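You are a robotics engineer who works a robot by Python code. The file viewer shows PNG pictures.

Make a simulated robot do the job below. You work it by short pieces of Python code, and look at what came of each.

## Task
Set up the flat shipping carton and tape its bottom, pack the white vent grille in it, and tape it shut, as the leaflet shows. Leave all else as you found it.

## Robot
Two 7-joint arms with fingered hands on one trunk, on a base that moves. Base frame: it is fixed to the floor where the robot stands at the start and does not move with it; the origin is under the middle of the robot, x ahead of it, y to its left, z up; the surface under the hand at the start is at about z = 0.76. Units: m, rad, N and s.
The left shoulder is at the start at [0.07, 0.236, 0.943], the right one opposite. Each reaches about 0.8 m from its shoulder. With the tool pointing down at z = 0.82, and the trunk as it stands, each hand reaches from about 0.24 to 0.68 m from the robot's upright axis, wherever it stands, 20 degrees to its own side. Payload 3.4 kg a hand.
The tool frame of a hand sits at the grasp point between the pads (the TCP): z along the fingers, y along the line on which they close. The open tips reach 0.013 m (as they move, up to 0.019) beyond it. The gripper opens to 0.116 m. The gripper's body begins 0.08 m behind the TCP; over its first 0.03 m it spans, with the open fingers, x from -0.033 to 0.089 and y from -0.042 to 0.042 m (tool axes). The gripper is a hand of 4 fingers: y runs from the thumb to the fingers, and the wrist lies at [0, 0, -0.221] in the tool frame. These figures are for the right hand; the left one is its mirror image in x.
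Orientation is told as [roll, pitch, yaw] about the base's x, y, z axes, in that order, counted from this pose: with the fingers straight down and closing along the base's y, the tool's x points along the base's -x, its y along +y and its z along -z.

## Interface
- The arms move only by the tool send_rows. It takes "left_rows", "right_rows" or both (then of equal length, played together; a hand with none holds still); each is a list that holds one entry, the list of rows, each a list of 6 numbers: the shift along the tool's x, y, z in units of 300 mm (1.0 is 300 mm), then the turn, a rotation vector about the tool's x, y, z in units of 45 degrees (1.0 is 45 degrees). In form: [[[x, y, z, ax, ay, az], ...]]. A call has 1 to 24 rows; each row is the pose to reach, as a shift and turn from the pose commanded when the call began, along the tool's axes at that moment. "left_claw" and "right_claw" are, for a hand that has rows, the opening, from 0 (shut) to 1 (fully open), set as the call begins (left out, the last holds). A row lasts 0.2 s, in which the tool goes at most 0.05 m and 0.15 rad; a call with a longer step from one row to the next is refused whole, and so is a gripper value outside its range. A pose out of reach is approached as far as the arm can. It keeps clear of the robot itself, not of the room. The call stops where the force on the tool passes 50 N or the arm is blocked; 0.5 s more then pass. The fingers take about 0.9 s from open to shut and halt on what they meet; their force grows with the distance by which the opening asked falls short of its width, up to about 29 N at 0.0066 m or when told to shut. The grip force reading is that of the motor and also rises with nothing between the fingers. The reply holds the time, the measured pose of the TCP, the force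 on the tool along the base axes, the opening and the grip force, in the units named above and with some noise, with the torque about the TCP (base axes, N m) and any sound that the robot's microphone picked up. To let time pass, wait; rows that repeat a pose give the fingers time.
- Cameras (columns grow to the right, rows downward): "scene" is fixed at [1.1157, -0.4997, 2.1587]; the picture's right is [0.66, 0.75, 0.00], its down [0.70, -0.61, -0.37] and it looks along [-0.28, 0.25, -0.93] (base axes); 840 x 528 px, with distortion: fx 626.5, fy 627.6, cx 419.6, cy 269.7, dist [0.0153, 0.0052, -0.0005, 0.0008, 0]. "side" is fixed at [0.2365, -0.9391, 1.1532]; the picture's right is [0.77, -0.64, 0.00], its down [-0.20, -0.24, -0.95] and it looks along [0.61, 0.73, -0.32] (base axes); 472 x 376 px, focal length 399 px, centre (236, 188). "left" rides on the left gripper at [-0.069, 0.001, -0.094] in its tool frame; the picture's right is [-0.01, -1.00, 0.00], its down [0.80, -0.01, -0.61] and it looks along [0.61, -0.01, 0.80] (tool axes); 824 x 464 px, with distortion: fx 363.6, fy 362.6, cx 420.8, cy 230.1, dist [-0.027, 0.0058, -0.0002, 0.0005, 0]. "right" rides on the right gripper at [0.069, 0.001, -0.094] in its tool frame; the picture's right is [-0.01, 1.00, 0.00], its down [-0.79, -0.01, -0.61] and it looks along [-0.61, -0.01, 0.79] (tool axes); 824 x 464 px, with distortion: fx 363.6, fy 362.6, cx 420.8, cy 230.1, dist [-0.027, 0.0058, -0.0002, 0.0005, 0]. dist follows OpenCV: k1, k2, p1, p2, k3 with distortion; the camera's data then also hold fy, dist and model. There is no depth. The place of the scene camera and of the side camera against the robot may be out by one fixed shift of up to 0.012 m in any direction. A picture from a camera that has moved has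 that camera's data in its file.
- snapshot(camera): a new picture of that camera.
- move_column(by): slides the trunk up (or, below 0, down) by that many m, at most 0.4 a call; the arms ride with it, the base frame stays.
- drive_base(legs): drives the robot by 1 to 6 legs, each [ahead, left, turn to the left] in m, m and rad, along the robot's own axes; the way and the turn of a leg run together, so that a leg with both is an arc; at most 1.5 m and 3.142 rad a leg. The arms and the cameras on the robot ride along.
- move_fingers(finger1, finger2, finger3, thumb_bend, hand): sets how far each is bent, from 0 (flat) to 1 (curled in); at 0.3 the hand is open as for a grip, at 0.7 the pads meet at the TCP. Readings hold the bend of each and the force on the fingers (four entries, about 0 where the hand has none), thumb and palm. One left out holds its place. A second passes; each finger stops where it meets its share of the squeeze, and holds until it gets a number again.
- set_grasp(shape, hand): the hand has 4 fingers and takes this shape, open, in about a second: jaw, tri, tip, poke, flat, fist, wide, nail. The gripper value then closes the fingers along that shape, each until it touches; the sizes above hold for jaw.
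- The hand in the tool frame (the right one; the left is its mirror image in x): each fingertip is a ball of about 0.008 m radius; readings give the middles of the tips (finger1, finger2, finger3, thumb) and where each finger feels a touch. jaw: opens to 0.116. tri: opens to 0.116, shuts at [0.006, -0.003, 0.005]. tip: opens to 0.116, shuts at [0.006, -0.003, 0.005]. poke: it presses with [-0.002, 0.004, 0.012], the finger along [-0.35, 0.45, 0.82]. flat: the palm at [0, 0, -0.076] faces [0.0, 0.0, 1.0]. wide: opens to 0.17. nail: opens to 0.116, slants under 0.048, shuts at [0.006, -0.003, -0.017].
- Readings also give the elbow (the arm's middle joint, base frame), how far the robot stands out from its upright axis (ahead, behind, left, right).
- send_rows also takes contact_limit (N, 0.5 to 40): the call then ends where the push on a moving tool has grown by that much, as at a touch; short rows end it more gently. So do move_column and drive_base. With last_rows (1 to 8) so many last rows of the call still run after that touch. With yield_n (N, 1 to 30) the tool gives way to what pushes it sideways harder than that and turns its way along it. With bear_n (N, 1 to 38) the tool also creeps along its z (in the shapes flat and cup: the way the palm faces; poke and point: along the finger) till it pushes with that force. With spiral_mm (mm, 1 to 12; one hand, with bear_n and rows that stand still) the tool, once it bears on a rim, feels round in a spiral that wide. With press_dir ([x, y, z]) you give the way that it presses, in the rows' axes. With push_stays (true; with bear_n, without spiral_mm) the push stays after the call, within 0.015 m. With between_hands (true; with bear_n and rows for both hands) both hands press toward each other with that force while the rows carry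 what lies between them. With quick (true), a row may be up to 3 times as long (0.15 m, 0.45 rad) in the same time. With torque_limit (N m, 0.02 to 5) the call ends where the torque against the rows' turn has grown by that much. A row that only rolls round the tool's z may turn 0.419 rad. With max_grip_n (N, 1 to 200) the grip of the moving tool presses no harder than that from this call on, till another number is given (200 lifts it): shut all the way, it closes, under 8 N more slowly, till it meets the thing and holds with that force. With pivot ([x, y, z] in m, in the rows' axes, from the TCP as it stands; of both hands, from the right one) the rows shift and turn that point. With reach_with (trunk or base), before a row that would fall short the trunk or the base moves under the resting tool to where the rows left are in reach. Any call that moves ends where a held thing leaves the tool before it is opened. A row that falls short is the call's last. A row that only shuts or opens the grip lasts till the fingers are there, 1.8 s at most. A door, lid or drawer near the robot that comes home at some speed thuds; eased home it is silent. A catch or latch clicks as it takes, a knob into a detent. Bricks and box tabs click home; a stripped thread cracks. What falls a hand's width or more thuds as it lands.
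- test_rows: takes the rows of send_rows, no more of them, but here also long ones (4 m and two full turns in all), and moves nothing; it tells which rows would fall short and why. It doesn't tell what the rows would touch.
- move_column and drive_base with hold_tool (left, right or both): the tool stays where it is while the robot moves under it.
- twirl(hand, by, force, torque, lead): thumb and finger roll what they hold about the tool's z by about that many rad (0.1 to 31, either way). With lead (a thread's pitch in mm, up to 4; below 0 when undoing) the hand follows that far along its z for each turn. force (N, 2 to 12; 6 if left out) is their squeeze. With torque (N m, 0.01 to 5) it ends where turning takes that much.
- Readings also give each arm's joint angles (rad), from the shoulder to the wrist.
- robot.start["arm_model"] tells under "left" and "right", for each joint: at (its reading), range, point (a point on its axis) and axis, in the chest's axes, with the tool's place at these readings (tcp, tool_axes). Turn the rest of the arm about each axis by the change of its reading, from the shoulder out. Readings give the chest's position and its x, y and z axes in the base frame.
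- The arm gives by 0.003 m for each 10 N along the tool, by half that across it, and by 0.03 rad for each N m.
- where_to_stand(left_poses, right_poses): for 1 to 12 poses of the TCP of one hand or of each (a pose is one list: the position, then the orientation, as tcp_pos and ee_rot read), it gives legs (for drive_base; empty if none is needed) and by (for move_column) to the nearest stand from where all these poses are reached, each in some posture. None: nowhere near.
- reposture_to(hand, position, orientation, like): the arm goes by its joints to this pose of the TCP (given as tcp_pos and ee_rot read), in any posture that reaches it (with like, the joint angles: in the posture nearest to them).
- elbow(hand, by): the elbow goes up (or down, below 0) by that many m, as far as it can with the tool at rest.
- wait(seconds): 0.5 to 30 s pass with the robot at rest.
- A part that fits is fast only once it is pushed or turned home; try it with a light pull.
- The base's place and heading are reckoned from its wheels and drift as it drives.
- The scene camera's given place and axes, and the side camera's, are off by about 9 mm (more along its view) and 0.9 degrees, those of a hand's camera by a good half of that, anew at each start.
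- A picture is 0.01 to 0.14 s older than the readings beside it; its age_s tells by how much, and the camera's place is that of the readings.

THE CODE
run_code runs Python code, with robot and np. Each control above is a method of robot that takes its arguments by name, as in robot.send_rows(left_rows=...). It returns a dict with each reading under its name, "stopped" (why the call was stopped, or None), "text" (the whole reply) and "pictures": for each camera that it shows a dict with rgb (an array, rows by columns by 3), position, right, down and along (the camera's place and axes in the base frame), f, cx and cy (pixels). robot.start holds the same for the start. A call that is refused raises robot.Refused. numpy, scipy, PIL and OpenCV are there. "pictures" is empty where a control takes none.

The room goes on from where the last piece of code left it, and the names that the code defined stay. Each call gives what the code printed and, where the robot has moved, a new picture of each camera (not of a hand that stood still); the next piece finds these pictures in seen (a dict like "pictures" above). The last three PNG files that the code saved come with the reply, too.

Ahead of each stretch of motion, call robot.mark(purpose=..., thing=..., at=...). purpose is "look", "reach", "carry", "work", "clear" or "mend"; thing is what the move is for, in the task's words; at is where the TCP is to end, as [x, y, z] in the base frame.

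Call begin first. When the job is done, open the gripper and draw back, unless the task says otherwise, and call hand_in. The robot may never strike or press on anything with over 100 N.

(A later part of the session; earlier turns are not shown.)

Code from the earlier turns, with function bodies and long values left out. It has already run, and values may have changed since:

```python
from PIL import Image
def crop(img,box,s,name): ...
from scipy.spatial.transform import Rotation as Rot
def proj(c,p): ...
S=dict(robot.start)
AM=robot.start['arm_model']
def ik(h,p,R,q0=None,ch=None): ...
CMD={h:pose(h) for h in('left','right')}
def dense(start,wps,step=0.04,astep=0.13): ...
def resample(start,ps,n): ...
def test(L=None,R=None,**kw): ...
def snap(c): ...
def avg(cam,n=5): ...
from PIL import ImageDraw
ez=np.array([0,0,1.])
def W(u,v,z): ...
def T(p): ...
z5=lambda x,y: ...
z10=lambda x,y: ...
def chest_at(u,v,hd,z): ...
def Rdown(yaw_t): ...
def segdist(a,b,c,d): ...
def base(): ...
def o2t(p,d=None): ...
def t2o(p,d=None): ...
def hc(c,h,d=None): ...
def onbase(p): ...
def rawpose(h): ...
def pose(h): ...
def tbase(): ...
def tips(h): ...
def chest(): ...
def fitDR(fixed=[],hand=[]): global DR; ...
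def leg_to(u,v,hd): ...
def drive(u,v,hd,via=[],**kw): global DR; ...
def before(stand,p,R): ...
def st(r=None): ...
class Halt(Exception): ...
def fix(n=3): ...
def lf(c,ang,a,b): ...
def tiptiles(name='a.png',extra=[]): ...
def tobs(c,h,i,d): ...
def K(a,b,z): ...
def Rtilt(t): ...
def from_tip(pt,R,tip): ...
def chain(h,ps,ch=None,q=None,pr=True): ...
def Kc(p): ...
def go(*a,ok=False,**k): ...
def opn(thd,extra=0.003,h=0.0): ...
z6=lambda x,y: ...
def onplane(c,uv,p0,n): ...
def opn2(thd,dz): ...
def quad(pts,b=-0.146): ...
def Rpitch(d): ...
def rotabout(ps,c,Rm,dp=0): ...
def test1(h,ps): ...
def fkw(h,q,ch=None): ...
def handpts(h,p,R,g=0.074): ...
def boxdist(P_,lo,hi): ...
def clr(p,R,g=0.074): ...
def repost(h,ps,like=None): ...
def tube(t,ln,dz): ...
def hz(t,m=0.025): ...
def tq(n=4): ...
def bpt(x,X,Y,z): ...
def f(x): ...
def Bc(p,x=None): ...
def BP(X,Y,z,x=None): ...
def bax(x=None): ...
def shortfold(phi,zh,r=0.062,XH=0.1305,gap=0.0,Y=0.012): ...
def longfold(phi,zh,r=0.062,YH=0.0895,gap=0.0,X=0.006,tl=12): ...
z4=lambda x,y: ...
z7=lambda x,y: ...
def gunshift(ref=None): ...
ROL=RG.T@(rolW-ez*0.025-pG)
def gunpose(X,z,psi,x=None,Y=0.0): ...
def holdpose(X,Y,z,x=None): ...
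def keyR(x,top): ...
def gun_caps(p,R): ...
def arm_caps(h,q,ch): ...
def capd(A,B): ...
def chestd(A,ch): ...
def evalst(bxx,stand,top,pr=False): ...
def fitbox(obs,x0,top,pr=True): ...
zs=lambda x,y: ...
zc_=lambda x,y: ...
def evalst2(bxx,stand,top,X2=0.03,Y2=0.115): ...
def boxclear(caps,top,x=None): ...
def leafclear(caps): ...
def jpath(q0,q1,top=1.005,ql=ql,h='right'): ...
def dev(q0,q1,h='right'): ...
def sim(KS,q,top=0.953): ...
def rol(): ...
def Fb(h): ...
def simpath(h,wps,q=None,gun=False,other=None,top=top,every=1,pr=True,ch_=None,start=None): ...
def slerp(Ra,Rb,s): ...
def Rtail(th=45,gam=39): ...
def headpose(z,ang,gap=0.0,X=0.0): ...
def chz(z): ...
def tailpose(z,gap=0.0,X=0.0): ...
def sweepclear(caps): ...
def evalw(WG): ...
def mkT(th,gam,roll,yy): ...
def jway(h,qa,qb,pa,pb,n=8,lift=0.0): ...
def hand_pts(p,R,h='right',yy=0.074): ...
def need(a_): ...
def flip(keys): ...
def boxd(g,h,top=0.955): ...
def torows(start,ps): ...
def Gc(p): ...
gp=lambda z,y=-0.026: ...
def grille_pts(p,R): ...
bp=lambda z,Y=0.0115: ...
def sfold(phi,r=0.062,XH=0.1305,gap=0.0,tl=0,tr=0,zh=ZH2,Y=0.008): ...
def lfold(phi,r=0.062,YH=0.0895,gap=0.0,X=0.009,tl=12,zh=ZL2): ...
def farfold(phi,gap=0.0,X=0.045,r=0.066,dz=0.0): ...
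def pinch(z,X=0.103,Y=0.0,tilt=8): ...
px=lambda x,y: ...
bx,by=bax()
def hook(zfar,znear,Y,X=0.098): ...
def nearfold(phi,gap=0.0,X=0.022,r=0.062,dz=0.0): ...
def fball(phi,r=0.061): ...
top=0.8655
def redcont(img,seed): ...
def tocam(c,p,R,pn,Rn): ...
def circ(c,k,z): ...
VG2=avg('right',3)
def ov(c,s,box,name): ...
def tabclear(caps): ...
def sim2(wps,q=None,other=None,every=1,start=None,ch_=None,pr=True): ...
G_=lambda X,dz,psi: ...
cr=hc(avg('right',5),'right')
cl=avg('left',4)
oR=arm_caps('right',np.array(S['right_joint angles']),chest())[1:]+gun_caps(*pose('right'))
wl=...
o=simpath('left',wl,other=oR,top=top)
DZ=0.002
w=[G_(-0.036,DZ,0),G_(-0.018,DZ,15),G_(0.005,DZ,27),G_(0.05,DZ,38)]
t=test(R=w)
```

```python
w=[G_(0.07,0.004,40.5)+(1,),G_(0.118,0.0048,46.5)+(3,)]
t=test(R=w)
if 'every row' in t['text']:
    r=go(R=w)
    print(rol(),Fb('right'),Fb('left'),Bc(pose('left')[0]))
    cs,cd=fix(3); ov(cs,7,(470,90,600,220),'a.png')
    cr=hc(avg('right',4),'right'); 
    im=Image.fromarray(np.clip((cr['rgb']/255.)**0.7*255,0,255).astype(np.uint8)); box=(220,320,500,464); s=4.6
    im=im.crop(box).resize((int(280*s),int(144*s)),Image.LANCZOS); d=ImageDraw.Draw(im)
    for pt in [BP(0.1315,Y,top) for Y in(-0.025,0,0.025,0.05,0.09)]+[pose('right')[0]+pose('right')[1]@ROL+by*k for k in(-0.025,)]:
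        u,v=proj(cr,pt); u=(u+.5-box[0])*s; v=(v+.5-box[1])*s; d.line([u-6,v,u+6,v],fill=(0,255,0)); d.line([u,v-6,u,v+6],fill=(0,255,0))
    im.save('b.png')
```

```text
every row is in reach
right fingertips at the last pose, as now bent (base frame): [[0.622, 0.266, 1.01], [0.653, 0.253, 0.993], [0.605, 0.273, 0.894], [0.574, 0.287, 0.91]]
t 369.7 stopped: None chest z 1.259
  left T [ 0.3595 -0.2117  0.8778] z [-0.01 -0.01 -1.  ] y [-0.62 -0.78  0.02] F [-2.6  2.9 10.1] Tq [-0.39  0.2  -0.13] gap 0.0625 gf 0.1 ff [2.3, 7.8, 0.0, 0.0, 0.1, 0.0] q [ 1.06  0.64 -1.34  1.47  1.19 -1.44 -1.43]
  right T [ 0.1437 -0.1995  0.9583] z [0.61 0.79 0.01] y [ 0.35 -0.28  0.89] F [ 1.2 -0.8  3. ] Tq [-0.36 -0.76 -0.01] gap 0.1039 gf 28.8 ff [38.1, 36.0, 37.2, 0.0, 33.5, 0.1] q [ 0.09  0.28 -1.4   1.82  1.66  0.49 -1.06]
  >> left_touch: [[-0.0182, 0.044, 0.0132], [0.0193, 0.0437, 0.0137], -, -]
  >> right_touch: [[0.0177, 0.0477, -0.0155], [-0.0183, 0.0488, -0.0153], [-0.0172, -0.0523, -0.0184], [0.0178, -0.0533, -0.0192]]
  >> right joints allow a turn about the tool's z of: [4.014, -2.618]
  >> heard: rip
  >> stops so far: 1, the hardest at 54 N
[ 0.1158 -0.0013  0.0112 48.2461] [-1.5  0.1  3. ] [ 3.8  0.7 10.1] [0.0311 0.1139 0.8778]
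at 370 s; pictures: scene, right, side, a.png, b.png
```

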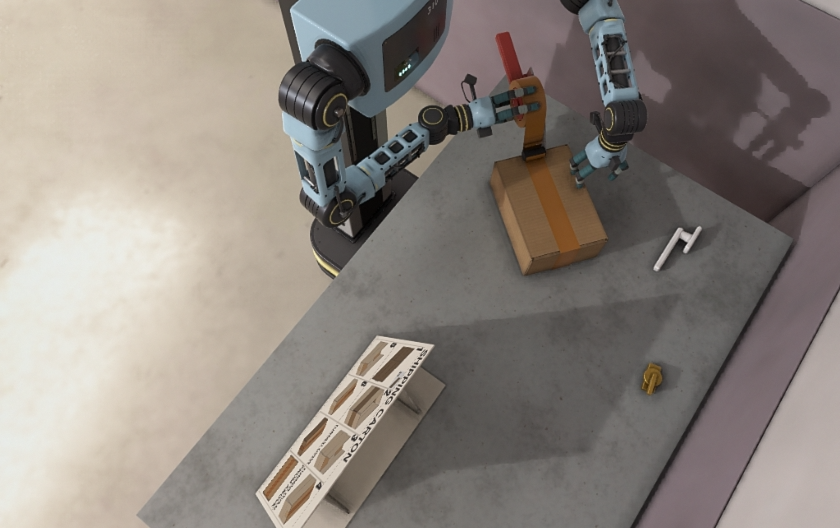

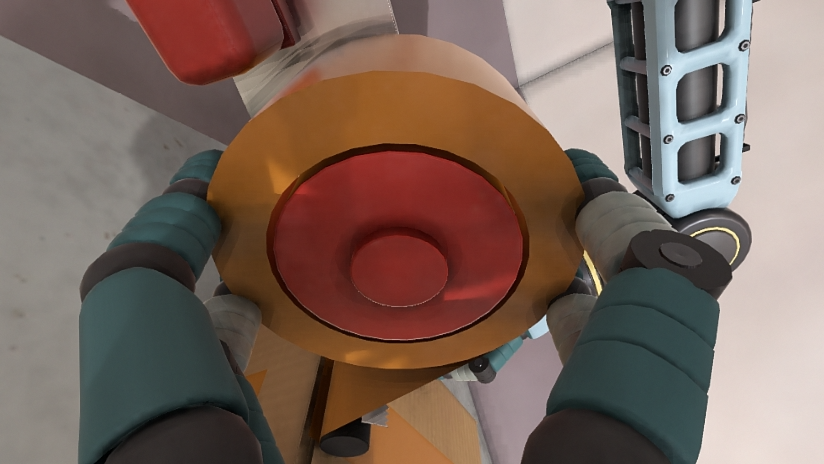

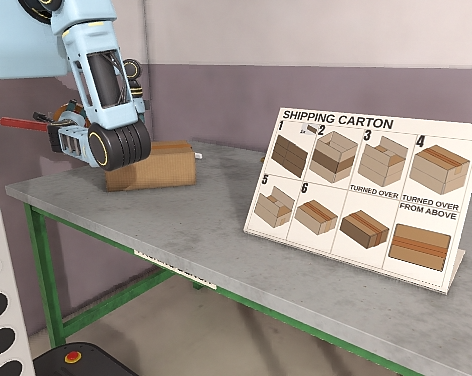

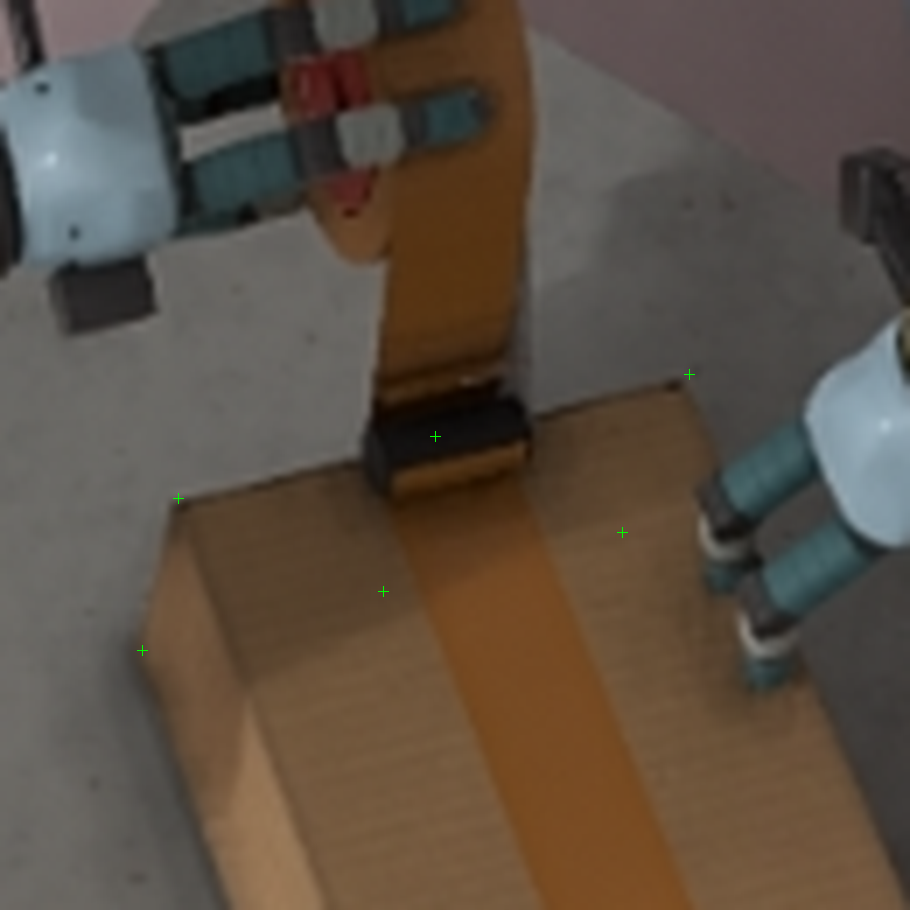

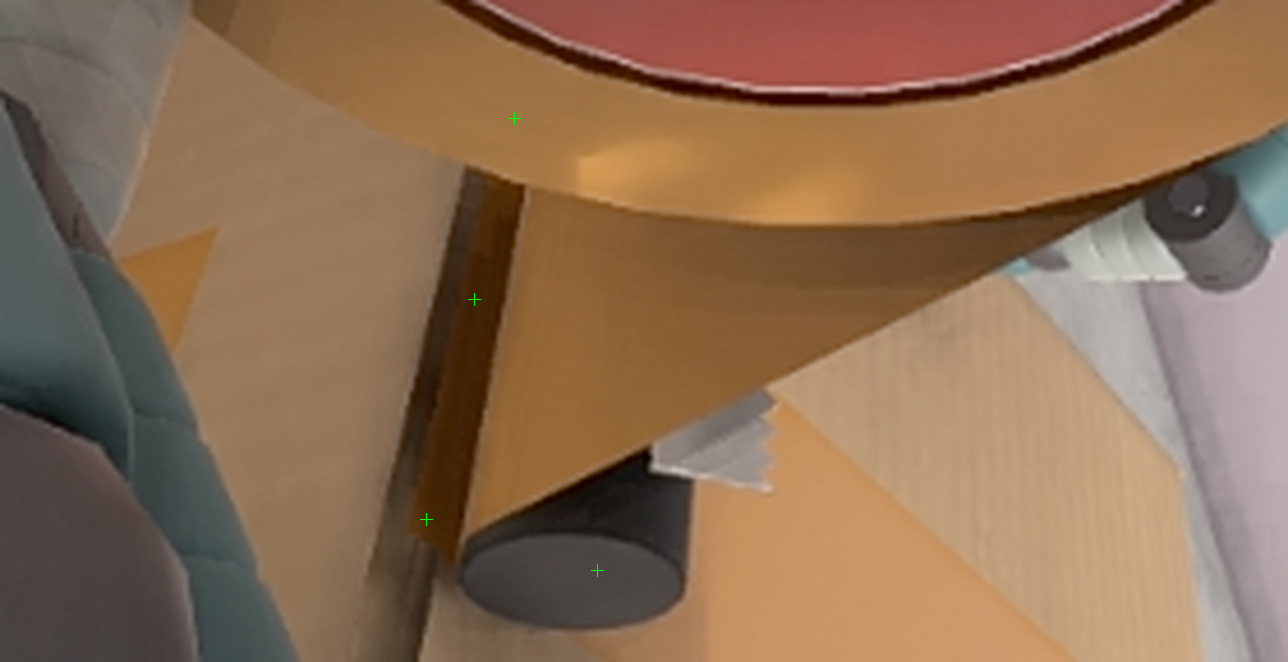

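```python
w=[G_(0.1255,0.0048,48)+(1,)]
for k,a in enumerate((30,60,90)):
    a=np.radians(a); w.append(G_(0.1255+0.012*np.sin(a),-0.004+0.0088*np.cos(a),50+2*k)+(1,))
w+=[G_(0.1378,-0.02,56)+(2,)]
t=test(R=w)
if 'every row' in t['text']:
    r=go(R=w)
    print(rol(),Fb('right'),Fb('left'),Bc(pose('left')[0]))
    cr=hc(avg('right',4),'right'); crop(np.clip((cr['rgb']/255.)**0.7*255,0,255).astype(np.uint8),(200,300,520,464),4,'b.png')
```

```text
every row is in reach
right fingertips at the last pose, as now bent (base frame): [[0.584, 0.283, 0.97], [0.617, 0.269, 0.958], [0.584, 0.282, 0.852], [0.551, 0.297, 0.863]]
t 371.5 stopped: None chest z 1.2587
  left T [ 0.3596 -0.2116  0.8775] z [-0.01 -0.01 -1.  ] y [-0.62 -0.78  0.02] F [-1.5  0.5  9.4] Tq [-0.36  0.27 -0.07] gap 0.0627 gf 0.0 ff [4.2, 5.5, 0.0, 0.0, 0.0, 0.0] q [ 1.06  0.64 -1.34  1.47  1.19 -1.44 -1.43]
  right T [ 0.1167 -0.1776  0.915 ] z [0.61 0.79 0.01] y [ 0.26 -0.21  0.94] F [-1.9  1.5 -4.1] Tq [0.04 0.07 0.01] gap 0.1036 gf 29.3 ff [35.5, 34.8, 37.7, 0.0, 37.0, 0.0] q [ 0.09  0.2  -1.5   1.62  1.45  0.58 -0.96]
  >> left_touch: [[-0.0182, 0.0451, 0.013], [0.0196, 0.0439, 0.0131], -, -]
  >> right_touch: [[0.0176, 0.0466, -0.0141], [-0.0175, 0.0462, -0.0139], [-0.0168, -0.0527, -0.019], [0.0182, -0.0542, -0.0189]]
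  >> right joints allow a turn about the tool's z of: [3.84, -3.491]
  >> heard: rip
  >> stops so far: 1, the hardest at 54 N
[ 0.1408 -0.0009 -0.0195 55.6376] [ 2.4  0.  -4.1] [ 1.5 -0.6  9.4] [0.0311 0.114  0.8775]
at 371 s; pictures: scene, right, side, b.png
```

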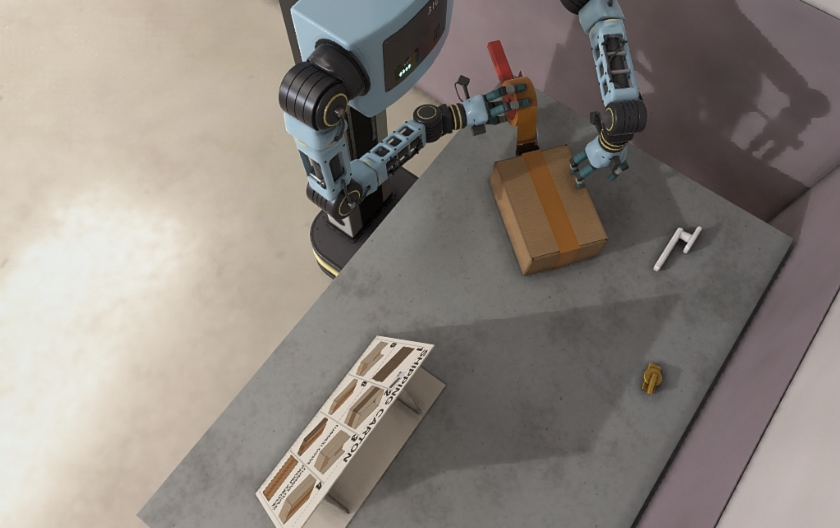

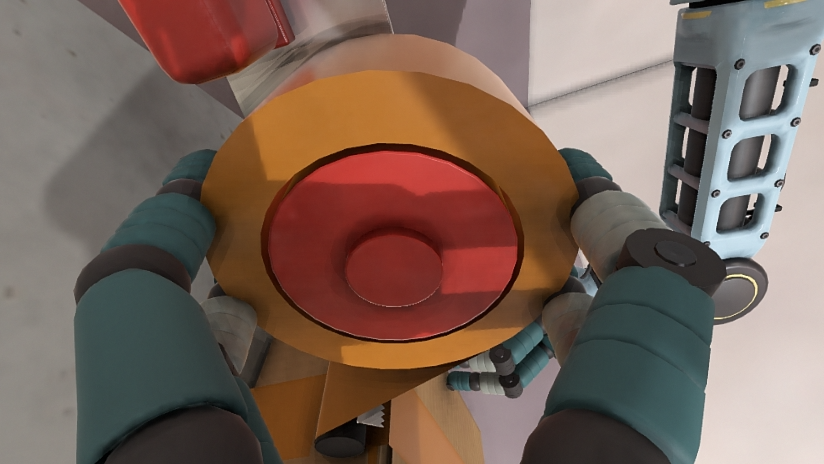

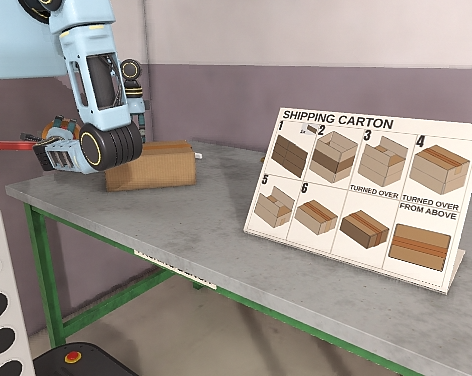

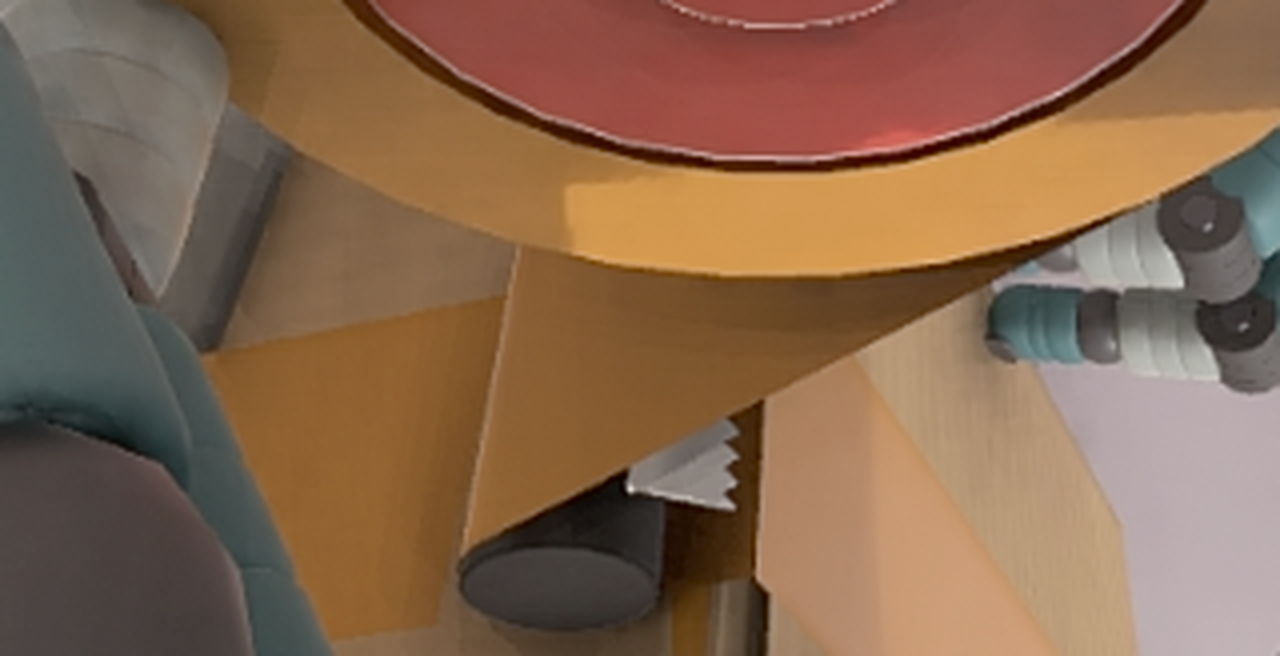

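```python
w=[G_(0.135,-0.026,56.5)+(1,),G_(0.135,-0.048,59)+(2,)]
r=go(R=w)
print(rol(),Fb('right'),Fb('left'),Bc(pose('left')[0]))
w=[G_(0.139,-0.048,45),G_(0.149,-0.052,36),G_(0.165,-0.056,33),G_(0.19,-0.052,31),G_(0.212,-0.045,30)]
oL2=arm_caps('left',np.array(S['left_joint angles']),chest())
q2,wv=sim2(w,other=oL2,pr=False); print(wv)
t=test(R=w)
if 'every row' in t['text'] and abs(Fb('right')[0])<12:
    r=go(R=w,step=0.02,astep=0.1)
    print(rol(),Fb('right'),Fb('left'),Bc(pose('left')[0]))
    cr=hc(avg('right',4),'right'); crop(np.clip((cr['rgb']/255.)**0.7*255,0,255).astype(np.uint8),(200,300,560,464),3.6,'b.png')
```

```text
t 372.6 stopped: None chest z 1.258
  left T [ 0.361  -0.2127  0.8773] z [-0.01 -0.01 -1.  ] y [-0.62 -0.79  0.02] F [-0.1 -0.7  8.8] Tq [-0.34  0.24  0.07] gap 0.0622 gf 0.0 ff [3.8, 5.3, 0.0, 0.0, 0.0, 0.0] q [ 1.06  0.64 -1.34  1.47  1.19 -1.44 -1.42]
  right T [ 0.1166 -0.1766  0.8814] z [ 0.61  0.79 -0.  ] y [ 0.22 -0.17  0.96] F [-5.1  3.8 -3.4] Tq [ 0.14  0.26 -0.04] gap 0.1036 gf 29.2 ff [35.0, 34.4, 37.2, 0.1, 37.1, 0.0] q [ 0.14  0.16 -1.56  1.48  1.36  0.65 -0.85]
  >> left_touch: [[-0.0187, 0.0437, 0.0131], [0.0192, 0.0433, 0.0132], -, -]
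  >> right_touch: [[0.0168, 0.046, -0.0136], [-0.0165, 0.0462, -0.014], [-0.0172, -0.0527, -0.0184], [0.0172, -0.0533, -0.0183]]
  >> right joints allow a turn about the tool's z of: [3.84, -3.316]
  >> heard: rip
  >> stops so far: 1, the hardest at 54 N
[ 0.1382 -0.0003 -0.0479 58.5016] [ 6.4 -0.2 -3.4] [-0.4 -0.6  8.8] [0.0294 0.114  0.8773]
[0.2593 0.0398 0.046  0.0947 0.0579 0.5414]
every row is in reach
right fingertips at the last pose, as now bent (base frame): [[0.575, 0.287, 0.977], [0.6, 0.276, 0.95], [0.527, 0.308, 0.871], [0.501, 0.318, 0.896]]
t 375.9 stopped: None chest z 1.2601
  left T [ 0.3611 -0.2125  0.8775] z [-0.01 -0.02 -1.  ] y [-0.62 -0.79  0.02] F [-0.2  0.8 10.3] Tq [-0.43  0.19 -0.03] gap 0.0627 gf 0.0 ff [2.1, 8.2, 0.0, 0.0, 0.1, 0.0] q [ 1.06  0.64 -1.34  1.47  1.19 -1.44 -1.43]
  right T [ 0.0919 -0.1574  0.9288] z [0.62 0.79 0.  ] y [ 0.55 -0.44  0.71] F [-0.1 -0.3 -3.5] Tq [-0.08 -0.03  0.  ] gap 0.1035 gf 29.2 ff [35.5, 35.0, 37.9, 0.1, 35.8, 0.0] q [ 0.06  0.14 -1.54  1.62  1.49  0.62 -0.62]
  >> left_touch: [[-0.0187, 0.0426, 0.0128], [0.0182, 0.0447, 0.0134], -, -]
  >> right_touch: [[0.0173, 0.0466, -0.0137], [-0.017, 0.0456, -0.0138], [-0.0168, -0.0534, -0.0188], [0.0183, -0.0541, -0.0187]]
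  >> right joints allow a turn about the tool's z of: [3.491, -3.665]
  >> stops so far: 1, the hardest at 54 N
[ 0.2124 -0.0006 -0.0431 30.1408] [-0.1 -0.3 -3.5] [ 0.7  0.5 10.3] [0.0293 0.1142 0.8775]
at 376 s; pictures: scene, right, side, b.png
```

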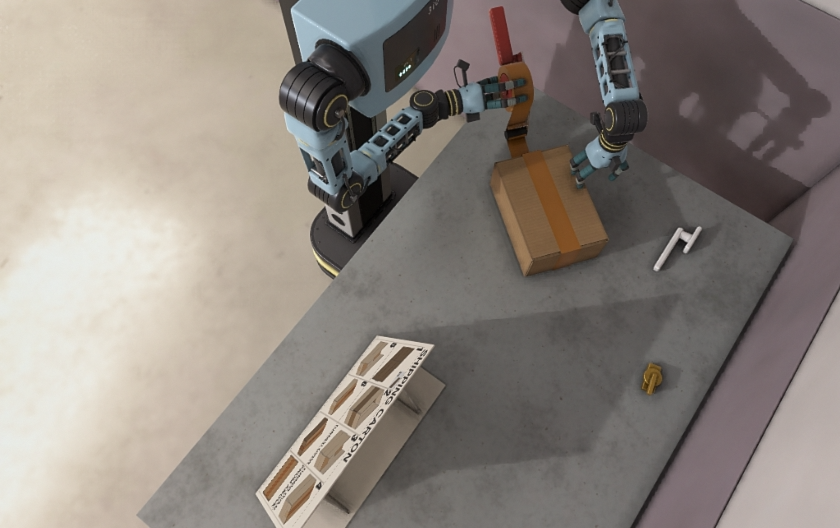

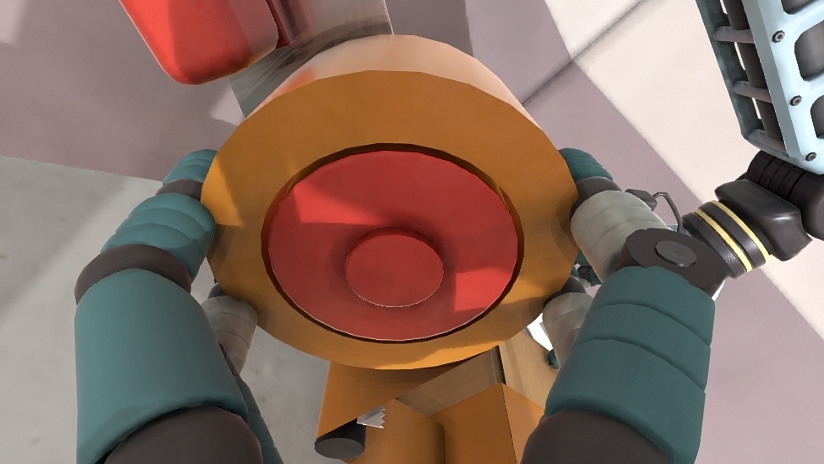

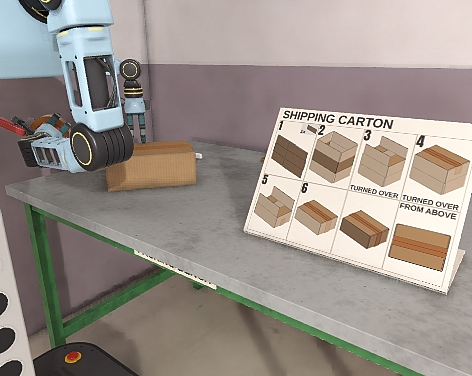

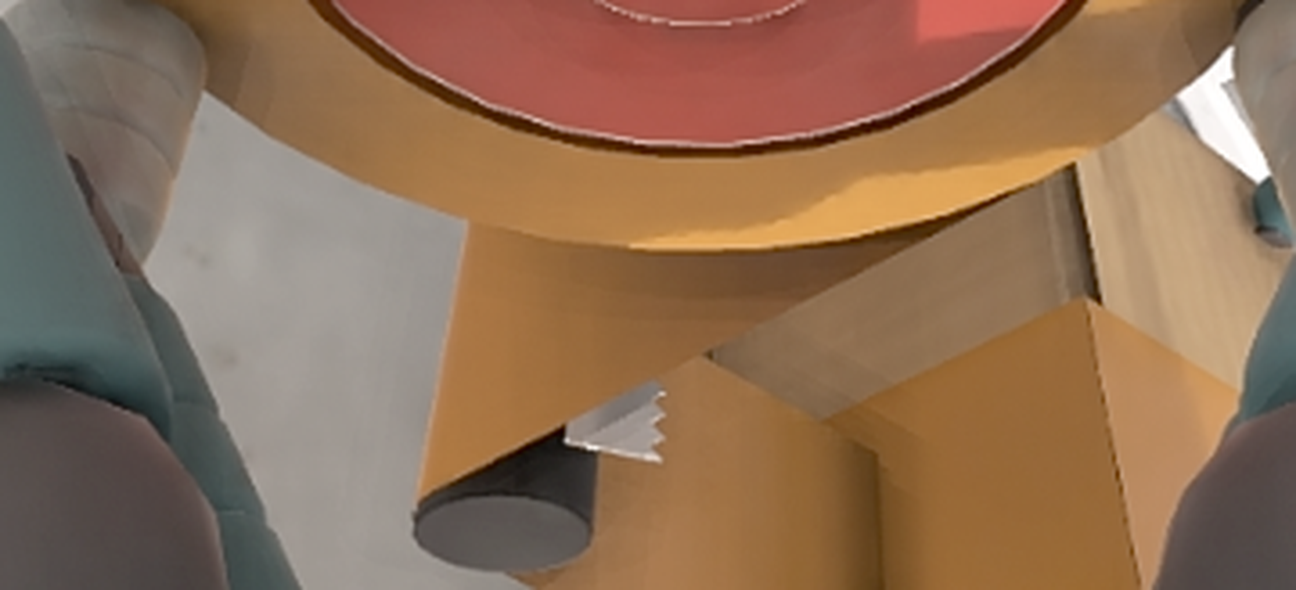

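```python
w=[G_(0.228,-0.046,25),G_(0.245,-0.046,20)]
q2,wv=sim2(w,other=oL2); 
oLfull=arm_caps('left',np.array(S['left_joint angles']),chest())
t=test(R=w)
if 'every row' in t['text'] and wv[2]>0.02 and wv[3]>0.03:
    r=go(R=w)
    print(rol(),Fb('right'),Fb('left'),Bc(pose('left')[0]))
    cr=hc(avg('right',4),'right'); crop(np.clip((cr['rgb']/255.)**0.7*255,0,255).astype(np.uint8),(200,300,560,464),3.6,'b.png')
```

```text
0 [ 0.087 -0.154  0.931] [ 0.05  0.13 -1.54  1.61  1.51  0.63 -0.55] 0.0 leaf/box/chest/other/table/jl [0.291 0.1   0.041 0.115 0.109 0.53 ]
1 [ 0.081 -0.15   0.935] [ 0.04  0.12 -1.55  1.61  1.52  0.63 -0.49] 0.0 leaf/box/chest/other/table/jl [0.295 0.108 0.034 0.099 0.117 0.517]
every row is in reach
right fingertips at the last pose, as now bent (base frame): [[0.57, 0.289, 0.981], [0.59, 0.281, 0.95], [0.506, 0.317, 0.885], [0.484, 0.325, 0.915]]
t 376.7 stopped: None chest z 1.2601
  left T [ 0.3609 -0.2128  0.8774] z [-0.01 -0.01 -1.  ] y [-0.62 -0.79  0.02] F [-0.8 -0.3  9.9] Tq [-0.36  0.26  0.03] gap 0.0622 gf 0.1 ff [5.0, 5.1, 0.0, 0.0, 0.0, 0.0] q [ 1.06  0.64 -1.34  1.47  1.19 -1.44 -1.43]
  right T [ 0.0818 -0.1506  0.9355] z [ 0.62  0.79 -0.  ] y [ 0.64 -0.5   0.58] F [-0.2  0.4 -4.3] Tq [-0.07 -0.03  0.01] gap 0.1036 gf 29.4 ff [35.5, 35.6, 37.9, 0.0, 36.0, 0.0] q [ 0.03  0.12 -1.54  1.62  1.52  0.63 -0.51]
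  >> left_touch: [[-0.0178, 0.0432, 0.0135], [0.0191, 0.0427, 0.013], -, -]
  >> right_touch: [[0.0162, 0.0461, -0.0139], [-0.0175, 0.046, -0.0144], [-0.0169, -0.0534, -0.0175], [0.018, -0.0538, -0.0194]]
  >> right joints allow a turn about the tool's z of: [3.491, -3.665]
  >> heard: snap
  >> stops so far: 1, the hardest at 54 N
[ 0.2433 -0.0019 -0.0455 20.5149] [ 0.4  0.2 -4.3] [ 0.4 -0.7  9.9] [0.0293 0.1139 0.8774]
at 377 s; pictures: scene, right, side, b.png
```

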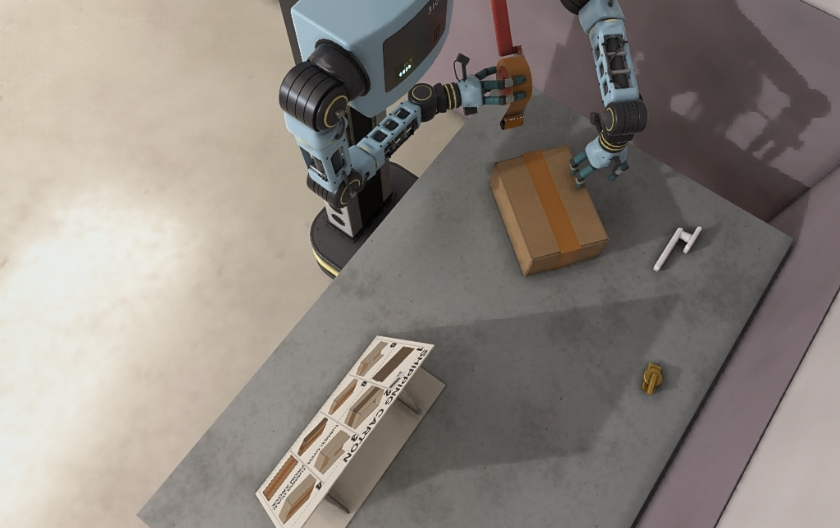

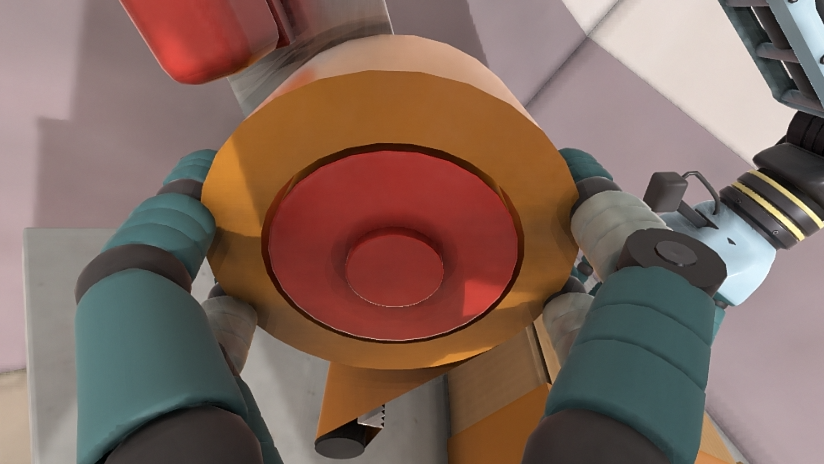

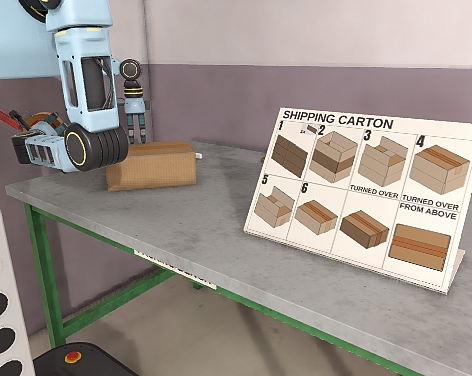

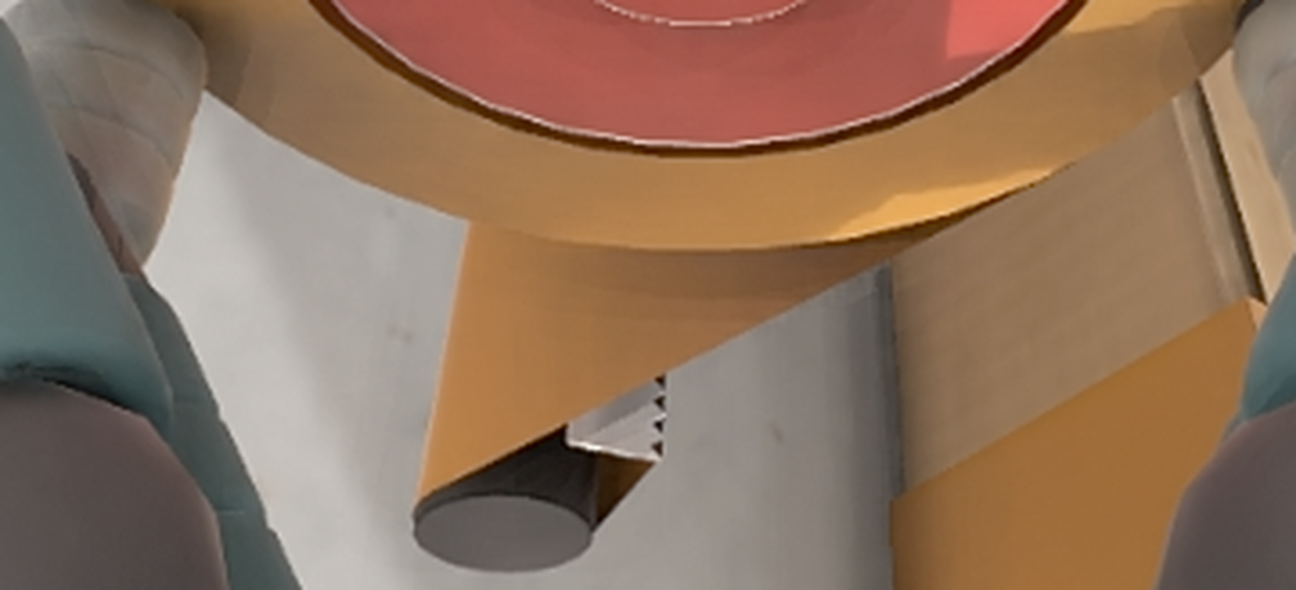

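```python
def sim3(wl,wr,ch_=None,step=0.04,astep=0.13,every=1):
    c_=ch_ or chest(); path={'left':dense(CMD['left'],wl,step,astep),'right':dense(CMD['right'],wr,step,astep)}
    n=max(len(v) for v in path.values())
    for h in path:
        if len(path[h])<n: path[h]=resample(CMD[h],path[h],n)
    q={h:np.array(S[h+'_joint angles']) for h in path}; out=[]
    for i in range(n):
        e={}
        for h in path: q[h],e[h],_=ik(h,*path[h][i],q[h],c_)
        AL=arm_caps('left',q['left'],c_); AR=arm_caps('right',q['right'],c_); G=gun_caps(*path['right'][i])
        wall=0.277-max(max(T(a)[1],T(b)[1])+r_ for a,b,r_ in AL)
        rg=np.array(AM['right']['range']); jl=np.minimum(q['right']-rg[:,0],rg[:,1]-q['right']).min()
        d=np.array([leafclear(AR+G),boxclear(AR[1:]+G,top),chestd(G+AR[2:],c_),capd(AR[1:]+G,AL),wall,jl]); out.append(d)
        if i%every==0: print(i,T(path['left'][i][0]).round(2),T(path['right'][i][0]).round(2),q['right'].round(2),round(e['left'],3),round(e['right'],3),'leaf/box/chest/other/wall/jl',d.round(3))
    return q,np.min(out,0)
pR,RR=CMD['right']; pL,RLl=CMD['left']
RC=Rdown(-50)
wl=[(pL+ez*0.05,RLl),(W(0.37,-0.13,0.99),RLl),(W(0.35,-0.07,1.02),RLl)]
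wr=[(W(0.10,-0.18,0.975),RR),(W(0.19,-0.28,1.04),RR),(W(0.28,-0.40,1.09),slerp(RR,RC,0.15)),(W(0.32,-0.57,1.13),slerp(RR,RC,0.5)),(W(0.25,-0.80,1.16),RC)]
print(np.degrees(np.linalg.norm(Rot.from_matrix(RC@RR.T).as_rotvec())))
qq,wv=sim3(wl,wr); print(wv,qq)
```

```text
97.66894052379085
0 [ 0.36 -0.21  0.88] [ 0.09 -0.16  0.96] [ 0.03  0.18 -1.51  1.74  1.6   0.59 -0.6 ] 0.0 0.0 leaf/box/chest/other/wall/jl [0.289 0.066 0.009 0.079 0.228 0.578]
1 [ 0.36 -0.21  0.89] [ 0.1  -0.18  0.97] [ 0.03  0.23 -1.48  1.85  1.71  0.57 -0.71] 0.0 0.0 leaf/box/chest/other/wall/jl [ 0.282  0.05  -0.007  0.058  0.226  0.635]
2 [ 0.36 -0.21  0.9 ] [ 0.12 -0.2   0.99] [ 0.07  0.32 -1.44  1.97  1.83  0.55 -0.78] 0.0 0.0 leaf/box/chest/other/wall/jl [0.266 0.018 0.004 0.038 0.225 0.543]
3 [ 0.36 -0.21  0.9 ] [ 0.15 -0.23  1.01] [ 0.13  0.41 -1.4   2.07  1.96  0.53 -0.84] 0.0 0.0 leaf/box/chest/other/wall/jl [ 0.251 -0.001 -0.011  0.028  0.223  0.441]
4 [ 0.36 -0.21  0.91] [ 0.17 -0.25  1.02] [ 0.19  0.5  -1.37  2.16  2.08  0.52 -0.87] 0.0 0.0 leaf/box/chest/other/wall/jl [ 0.238  0.012 -0.007  0.029  0.222  0.354]
5 [ 0.36 -0.21  0.92] [ 0.19 -0.28  1.04] [ 0.26  0.59 -1.33  2.23  2.2   0.51 -0.87] 0.0 0.0 leaf/box/chest/other/wall/jl [0.227 0.029 0.012 0.043 0.221 0.281]
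6 [ 0.36 -0.21  0.93] [ 0.21 -0.31  1.05] [ 0.42  0.74 -1.34  2.32  2.43  0.51 -0.93] 0.0 0.0 leaf/box/chest/other/wall/jl [0.218 0.042 0.039 0.062 0.217 0.196]
7 [ 0.36 -0.2   0.94] [ 0.23 -0.34  1.06] [ 0.59  0.88 -1.35  2.37  2.64  0.47 -0.96] 0.0 0.0 leaf/box/chest/other/wall/jl [0.22  0.055 0.066 0.07  0.211 0.142]
8 [ 0.36 -0.19  0.94] [ 0.26 -0.37  1.08] [ 0.79  1.01 -1.4   2.39  2.84  0.4  -0.97] 0.0 0.0 leaf/box/chest/other/wall/jl [0.219 0.069 0.093 0.089 0.206 0.02 ]
9 [ 0.36 -0.18  0.95] [ 0.28 -0.4   1.09] [ 1.26  1.12 -1.73  2.37  2.84  0.31 -0.74] 0.0 0.0 leaf/box/chest/other/wall/jl [0.215 0.084 0.124 0.116 0.201 0.02 ]
10 [ 0.37 -0.17  0.96] [ 0.29 -0.43  1.1 ] [ 1.87  1.16 -2.24  2.37  2.84  0.17 -0.57] 0.0 0.0 leaf/box/chest/other/wall/jl [0.217 0.101 0.141 0.152 0.197 0.02 ]
11 [ 0.37 -0.16  0.96] [ 0.3  -0.47  1.11] [ 2.27  1.16 -2.55  2.33  1.87 -0.04  0.49] 0.0 0.0 leaf/box/chest/other/wall/jl [0.21  0.124 0.147 0.19  0.192 0.02 ]
12 [ 0.37 -0.15  0.97] [ 0.3  -0.5   1.11] [ 2.26  1.28 -2.42  2.27  2.08 -0.34  0.24] 0.0 0.0 leaf/box/chest/other/wall/jl [0.185 0.156 0.152 0.227 0.188 0.147]
13 [ 0.37 -0.14  0.98] [ 0.31 -0.54  1.12] [ 2.31  1.31 -2.38  2.18  2.15 -0.58  0.15] 0.0 0.0 leaf/box/chest/other/wall/jl [0.144 0.192 0.157 0.259 0.184 0.187]
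14 [ 0.37 -0.14  0.98] [ 0.32 -0.57  1.13] [ 2.36  1.31 -2.35  2.08  2.19 -0.78  0.08] 0.0 0.0 leaf/box/chest/other/wall/jl [0.106 0.216 0.162 0.294 0.18  0.212]
15 [ 0.37 -0.13  0.99] [ 0.31 -0.6   1.13] [ 2.42  1.34 -2.35  2.04  2.15 -0.97  0.05] 0.0 0.0 leaf/box/chest/other/wall/jl [0.071 0.233 0.148 0.335 0.176 0.214]
16 [ 0.37 -0.12  1.  ] [ 0.3  -0.64  1.14] [ 2.47  1.36 -2.35  2.    2.11 -1.14  0.02] 0.0 0.0 leaf/box/chest/other/wall/jl [0.044 0.254 0.134 0.359 0.17  0.217]
17 [ 0.36 -0.11  1.  ] [ 0.29 -0.67  1.14] [ 2.52  1.37 -2.35  1.97  2.07 -1.3  -0.03] 0.0 0.0 leaf/box/chest/other/wall/jl [0.036 0.277 0.12  0.384 0.164 0.22 ]
18 [ 0.36 -0.1   1.01] [ 0.28 -0.7   1.15] [ 2.56  1.38 -2.34  1.93  2.02 -1.45 -0.08] 0.0 0.0 leaf/box/chest/other/wall/jl [0.048 0.302 0.113 0.412 0.159 0.221]
19 [ 0.36 -0.09  1.01] [ 0.27 -0.73  1.15] [ 2.59  1.39 -2.35  1.9   1.96 -1.58 -0.15] 0.0 0.0 leaf/box/chest/other/wall/jl [0.063 0.328 0.119 0.442 0.154 0.219]
20 [ 0.35 -0.08  1.02] [ 0.26 -0.77  1.16] [ 2.62  1.4  -2.35  1.87  1.88 -1.69 -0.22] 0.0 0.0 leaf/box/chest/other/wall/jl [0.074 0.356 0.136 0.475 0.149 0.214]
21 [ 0.35 -0.07  1.02] [ 0.25 -0.8   1.16] [ 2.64  1.41 -2.36  1.86  1.79 -1.8  -0.3 ] 0.0 0.0 leaf/box/chest/other/wall/jl [0.079 0.386 0.162 0.509 0.144 0.207]
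[ 0.0357 -0.0005 -0.0106  0.0275  0.1442  0.02  ] {'left': array([ 1.2191,  1.0475, -1.1796,  1.6637,  1.4065, -1.6706, -1.6519]), 'right': array([ 2.6449,  1.4103, -2.3583,  1.857 ,  1.7915, -1.7985, -0.2983])}
at 377 s; pictures: none, as the robot has not moved
```

```python
def sim4(wl,wr,dz,step=0.04,astep=0.13,every=1):
    old=dict(CMD)
    for h in CMD: CMD[h]=(old[h][0]+ez*dz,old[h][1])
    try: return sim3(wl,wr,chz(S['chest position'][2]+dz),step,astep,every)
    finally:
        for h in old: CMD[h]=old[h]
dzc=0.11
wl=[(W(0.385,-0.12,1.03),RLl),(W(0.36,-0.06,1.06),RLl),(W(0.36,-0.06,1.06),RLl,8)]
R10=G_(0,0,12)[1]; Rm5=G_(0,0,-5)[1]
wr=[(W(0.16,-0.21,1.03),RR),(W(0.27,-0.31,1.05),R10),(W(0.35,-0.44,1.11),slerp(Rm5,RC,0.08)),(W(0.35,-0.60,1.17),slerp(Rm5,RC,0.5)),(W(0.26,-0.80,1.19),RC)]
qq,wv=sim4(wl,wr,dzc); print(wv,qq)
```

```text
0 [ 0.36 -0.2   0.99] [ 0.11 -0.17  1.04] [ 0.08  0.18 -1.51  1.65  1.53  0.6  -0.45] 0.0 0.0 leaf/box/chest/other/wall/jl [0.328 0.069 0.035 0.093 0.222 0.582]
1 [ 0.37 -0.18  1.  ] [ 0.13 -0.19  1.04] [ 0.13  0.24 -1.49  1.68  1.53  0.57 -0.38] 0.0 0.0 leaf/box/chest/other/wall/jl [0.313 0.041 0.052 0.093 0.214 0.643]
2 [ 0.37 -0.17  1.01] [ 0.16 -0.21  1.03] [ 0.18  0.3  -1.47  1.69  1.52  0.54 -0.3 ] 0.0 0.0 leaf/box/chest/other/wall/jl [0.298 0.021 0.074 0.085 0.208 0.701]
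3 [ 0.38 -0.15  1.01] [ 0.19 -0.23  1.03] [ 0.23  0.38 -1.43  1.74  1.54  0.5  -0.22] 0.0 0.0 leaf/box/chest/other/wall/jl [0.284 0.022 0.082 0.067 0.202 0.777]
4 [ 0.38 -0.14  1.02] [ 0.21 -0.26  1.04] [ 0.29  0.45 -1.41  1.77  1.54  0.46 -0.11] 0.0 0.0 leaf/box/chest/other/wall/jl [0.273 0.026 0.092 0.062 0.196 0.744]
5 [ 0.38 -0.12  1.03] [ 0.24 -0.28  1.04] [ 0.35  0.52 -1.39  1.79  1.52  0.43  0.03] 0.0 0.0 leaf/box/chest/other/wall/jl [0.265 0.03  0.107 0.069 0.191 0.728]
6 [ 0.38 -0.11  1.04] [ 0.27 -0.31  1.05] [ 0.42  0.59 -1.39  1.78  1.47  0.42  0.2 ] 0.0 0.0 leaf/box/chest/other/wall/jl [0.248 0.034 0.125 0.085 0.182 0.729]
7 [ 0.37 -0.09  1.04] [ 0.29 -0.34  1.06] [ 0.47  0.68 -1.37  1.84  1.5   0.36  0.3 ] 0.0 0.0 leaf/box/chest/other/wall/jl [0.237 0.045 0.131 0.114 0.172 0.672]
8 [ 0.37 -0.08  1.05] [ 0.3  -0.36  1.07] [ 0.53  0.77 -1.37  1.88  1.48  0.31  0.45] 0.0 0.0 leaf/box/chest/other/wall/jl [0.221 0.056 0.141 0.149 0.162 0.633]
9 [ 0.36 -0.07  1.06] [ 0.32 -0.39  1.09] [ 0.63  0.86 -1.4   1.9   1.41  0.28  0.66] 0.0 0.0 leaf/box/chest/other/wall/jl [0.204 0.067 0.155 0.187 0.154 0.611]
10 [ 0.36 -0.06  1.06] [ 0.33 -0.41  1.1 ] [ 0.78  0.94 -1.5   1.91  1.29  0.28  0.93] 0.0 0.0 leaf/box/chest/other/wall/jl [0.187 0.079 0.175 0.218 0.15  0.608]
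11 [ 0.36 -0.06  1.06] [ 0.35 -0.44  1.11] [ 0.97  1.   -1.64  1.89  1.14  0.31  1.24] 0.0 0.0 leaf/box/chest/other/wall/jl [0.17  0.091 0.199 0.24  0.15  0.623]
12 [ 0.36 -0.06  1.06] [ 0.35 -0.46  1.12] [ 1.22  1.07 -1.85  1.92  0.95  0.28  1.49] 0.0 0.0 leaf/box/chest/other/wall/jl [0.163 0.101 0.218 0.253 0.15  0.592]
13 [ 0.36 -0.06  1.06] [ 0.35 -0.49  1.13] [ 1.55  1.1  -2.14  1.93  0.73  0.3   1.76] 0.0 0.0 leaf/box/chest/other/wall/jl [0.164 0.118 0.237 0.267 0.15  0.427]
14 [ 0.36 -0.06  1.06] [ 0.35 -0.51  1.14] [ 1.86  1.07 -2.43  1.93  0.56  0.35  1.98] 0.0 0.0 leaf/box/chest/other/wall/jl [0.172 0.142 0.239 0.283 0.15  0.138]
15 [ 0.36 -0.06  1.06] [ 0.35 -0.53  1.14] [ 2.03  1.07 -2.55  1.91  0.24  0.39  2.29] 0.0 0.0 leaf/box/chest/other/wall/jl [0.178 0.17  0.234 0.3   0.15  0.02 ]
16 [ 0.36 -0.06  1.06] [ 0.35 -0.55  1.15] [ 2.11  1.11 -2.55  1.89 -0.14  0.48  2.62] 0.0 0.0 leaf/box/chest/other/wall/jl [0.146 0.201 0.228 0.318 0.15  0.02 ]
17 [ 0.36 -0.06  1.06] [ 0.35 -0.58  1.16] [ 2.18  1.12 -2.55  1.85 -0.37  0.6   2.8 ] 0.0 0.0 leaf/box/chest/other/wall/jl [0.117 0.234 0.222 0.339 0.15  0.02 ]
18 [ 0.36 -0.06  1.06] [ 0.35 -0.6   1.17] [ 2.24  1.13 -2.55  1.81 -0.51  0.72  2.89] 0.0 0.0 leaf/box/chest/other/wall/jl [0.094 0.261 0.215 0.36  0.15  0.02 ]
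19 [ 0.36 -0.06  1.06] [ 0.34 -0.62  1.17] [ 2.29  1.17 -2.55  1.8  -0.66  0.84  2.95] 0.0 0.0 leaf/box/chest/other/wall/jl [0.071 0.274 0.197 0.386 0.15  0.02 ]
20 [ 0.36 -0.06  1.06] [ 0.33 -0.65  1.17] [ 2.35  1.2  -2.55  1.8  -0.79  0.96  2.98] 0.0 0.0 leaf/box/chest/other/wall/jl [0.057 0.288 0.179 0.398 0.15  0.02 ]
21 [ 0.36 -0.06  1.06] [ 0.32 -0.67  1.18] [ 2.4   1.23 -2.55  1.8  -0.9   1.07  2.98] 0.0 0.0 leaf/box/chest/other/wall/jl [0.057 0.304 0.161 0.413 0.15  0.02 ]
22 [ 0.36 -0.06  1.06] [ 0.3  -0.7   1.18] [ 2.44  1.26 -2.55  1.81 -1.    1.18  2.97] 0.0 0.0 leaf/box/chest/other/wall/jl [0.068 0.322 0.146 0.431 0.15  0.02 ]
23 [ 0.36 -0.06  1.06] [ 0.29 -0.72  1.18] [ 2.48  1.29 -2.55  1.82 -1.11  1.29  2.95] 0.0 0.0 leaf/box/chest/other/wall/jl [0.081 0.341 0.138 0.452 0.15  0.02 ]
24 [ 0.36 -0.06  1.06] [ 0.28 -0.75  1.18] [ 2.52  1.33 -2.55  1.84 -1.21  1.39  2.93] 0.0 0.0 leaf/box/chest/other/wall/jl [0.095 0.361 0.138 0.476 0.15  0.02 ]
25 [ 0.36 -0.06  1.06] [ 0.27 -0.77  1.19] [ 2.56  1.37 -2.55  1.87 -1.32  1.48  2.89] 0.0 0.0 leaf/box/chest/other/wall/jl [0.098 0.381 0.148 0.502 0.15  0.02 ]
26 [ 0.36 -0.06  1.06] [ 0.26 -0.8   1.19] [ 2.6   1.43 -2.55  1.9  -1.44  1.58  2.84] 0.0 0.0 leaf/box/chest/other/wall/jl [0.102 0.403 0.167 0.531 0.15  0.02 ]
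[0.0572 0.0206 0.0346 0.0616 0.1505 0.02  ] {'left': array([ 1.1217,  1.0113, -1.2423,  1.556 ,  1.3397, -1.5117, -1.7131]), 'right': array([ 2.5968,  1.4255, -2.5456,  1.8953, -1.4374,  1.5772,  2.8384])}
at 377 s; pictures: none, as the robot has not moved
```

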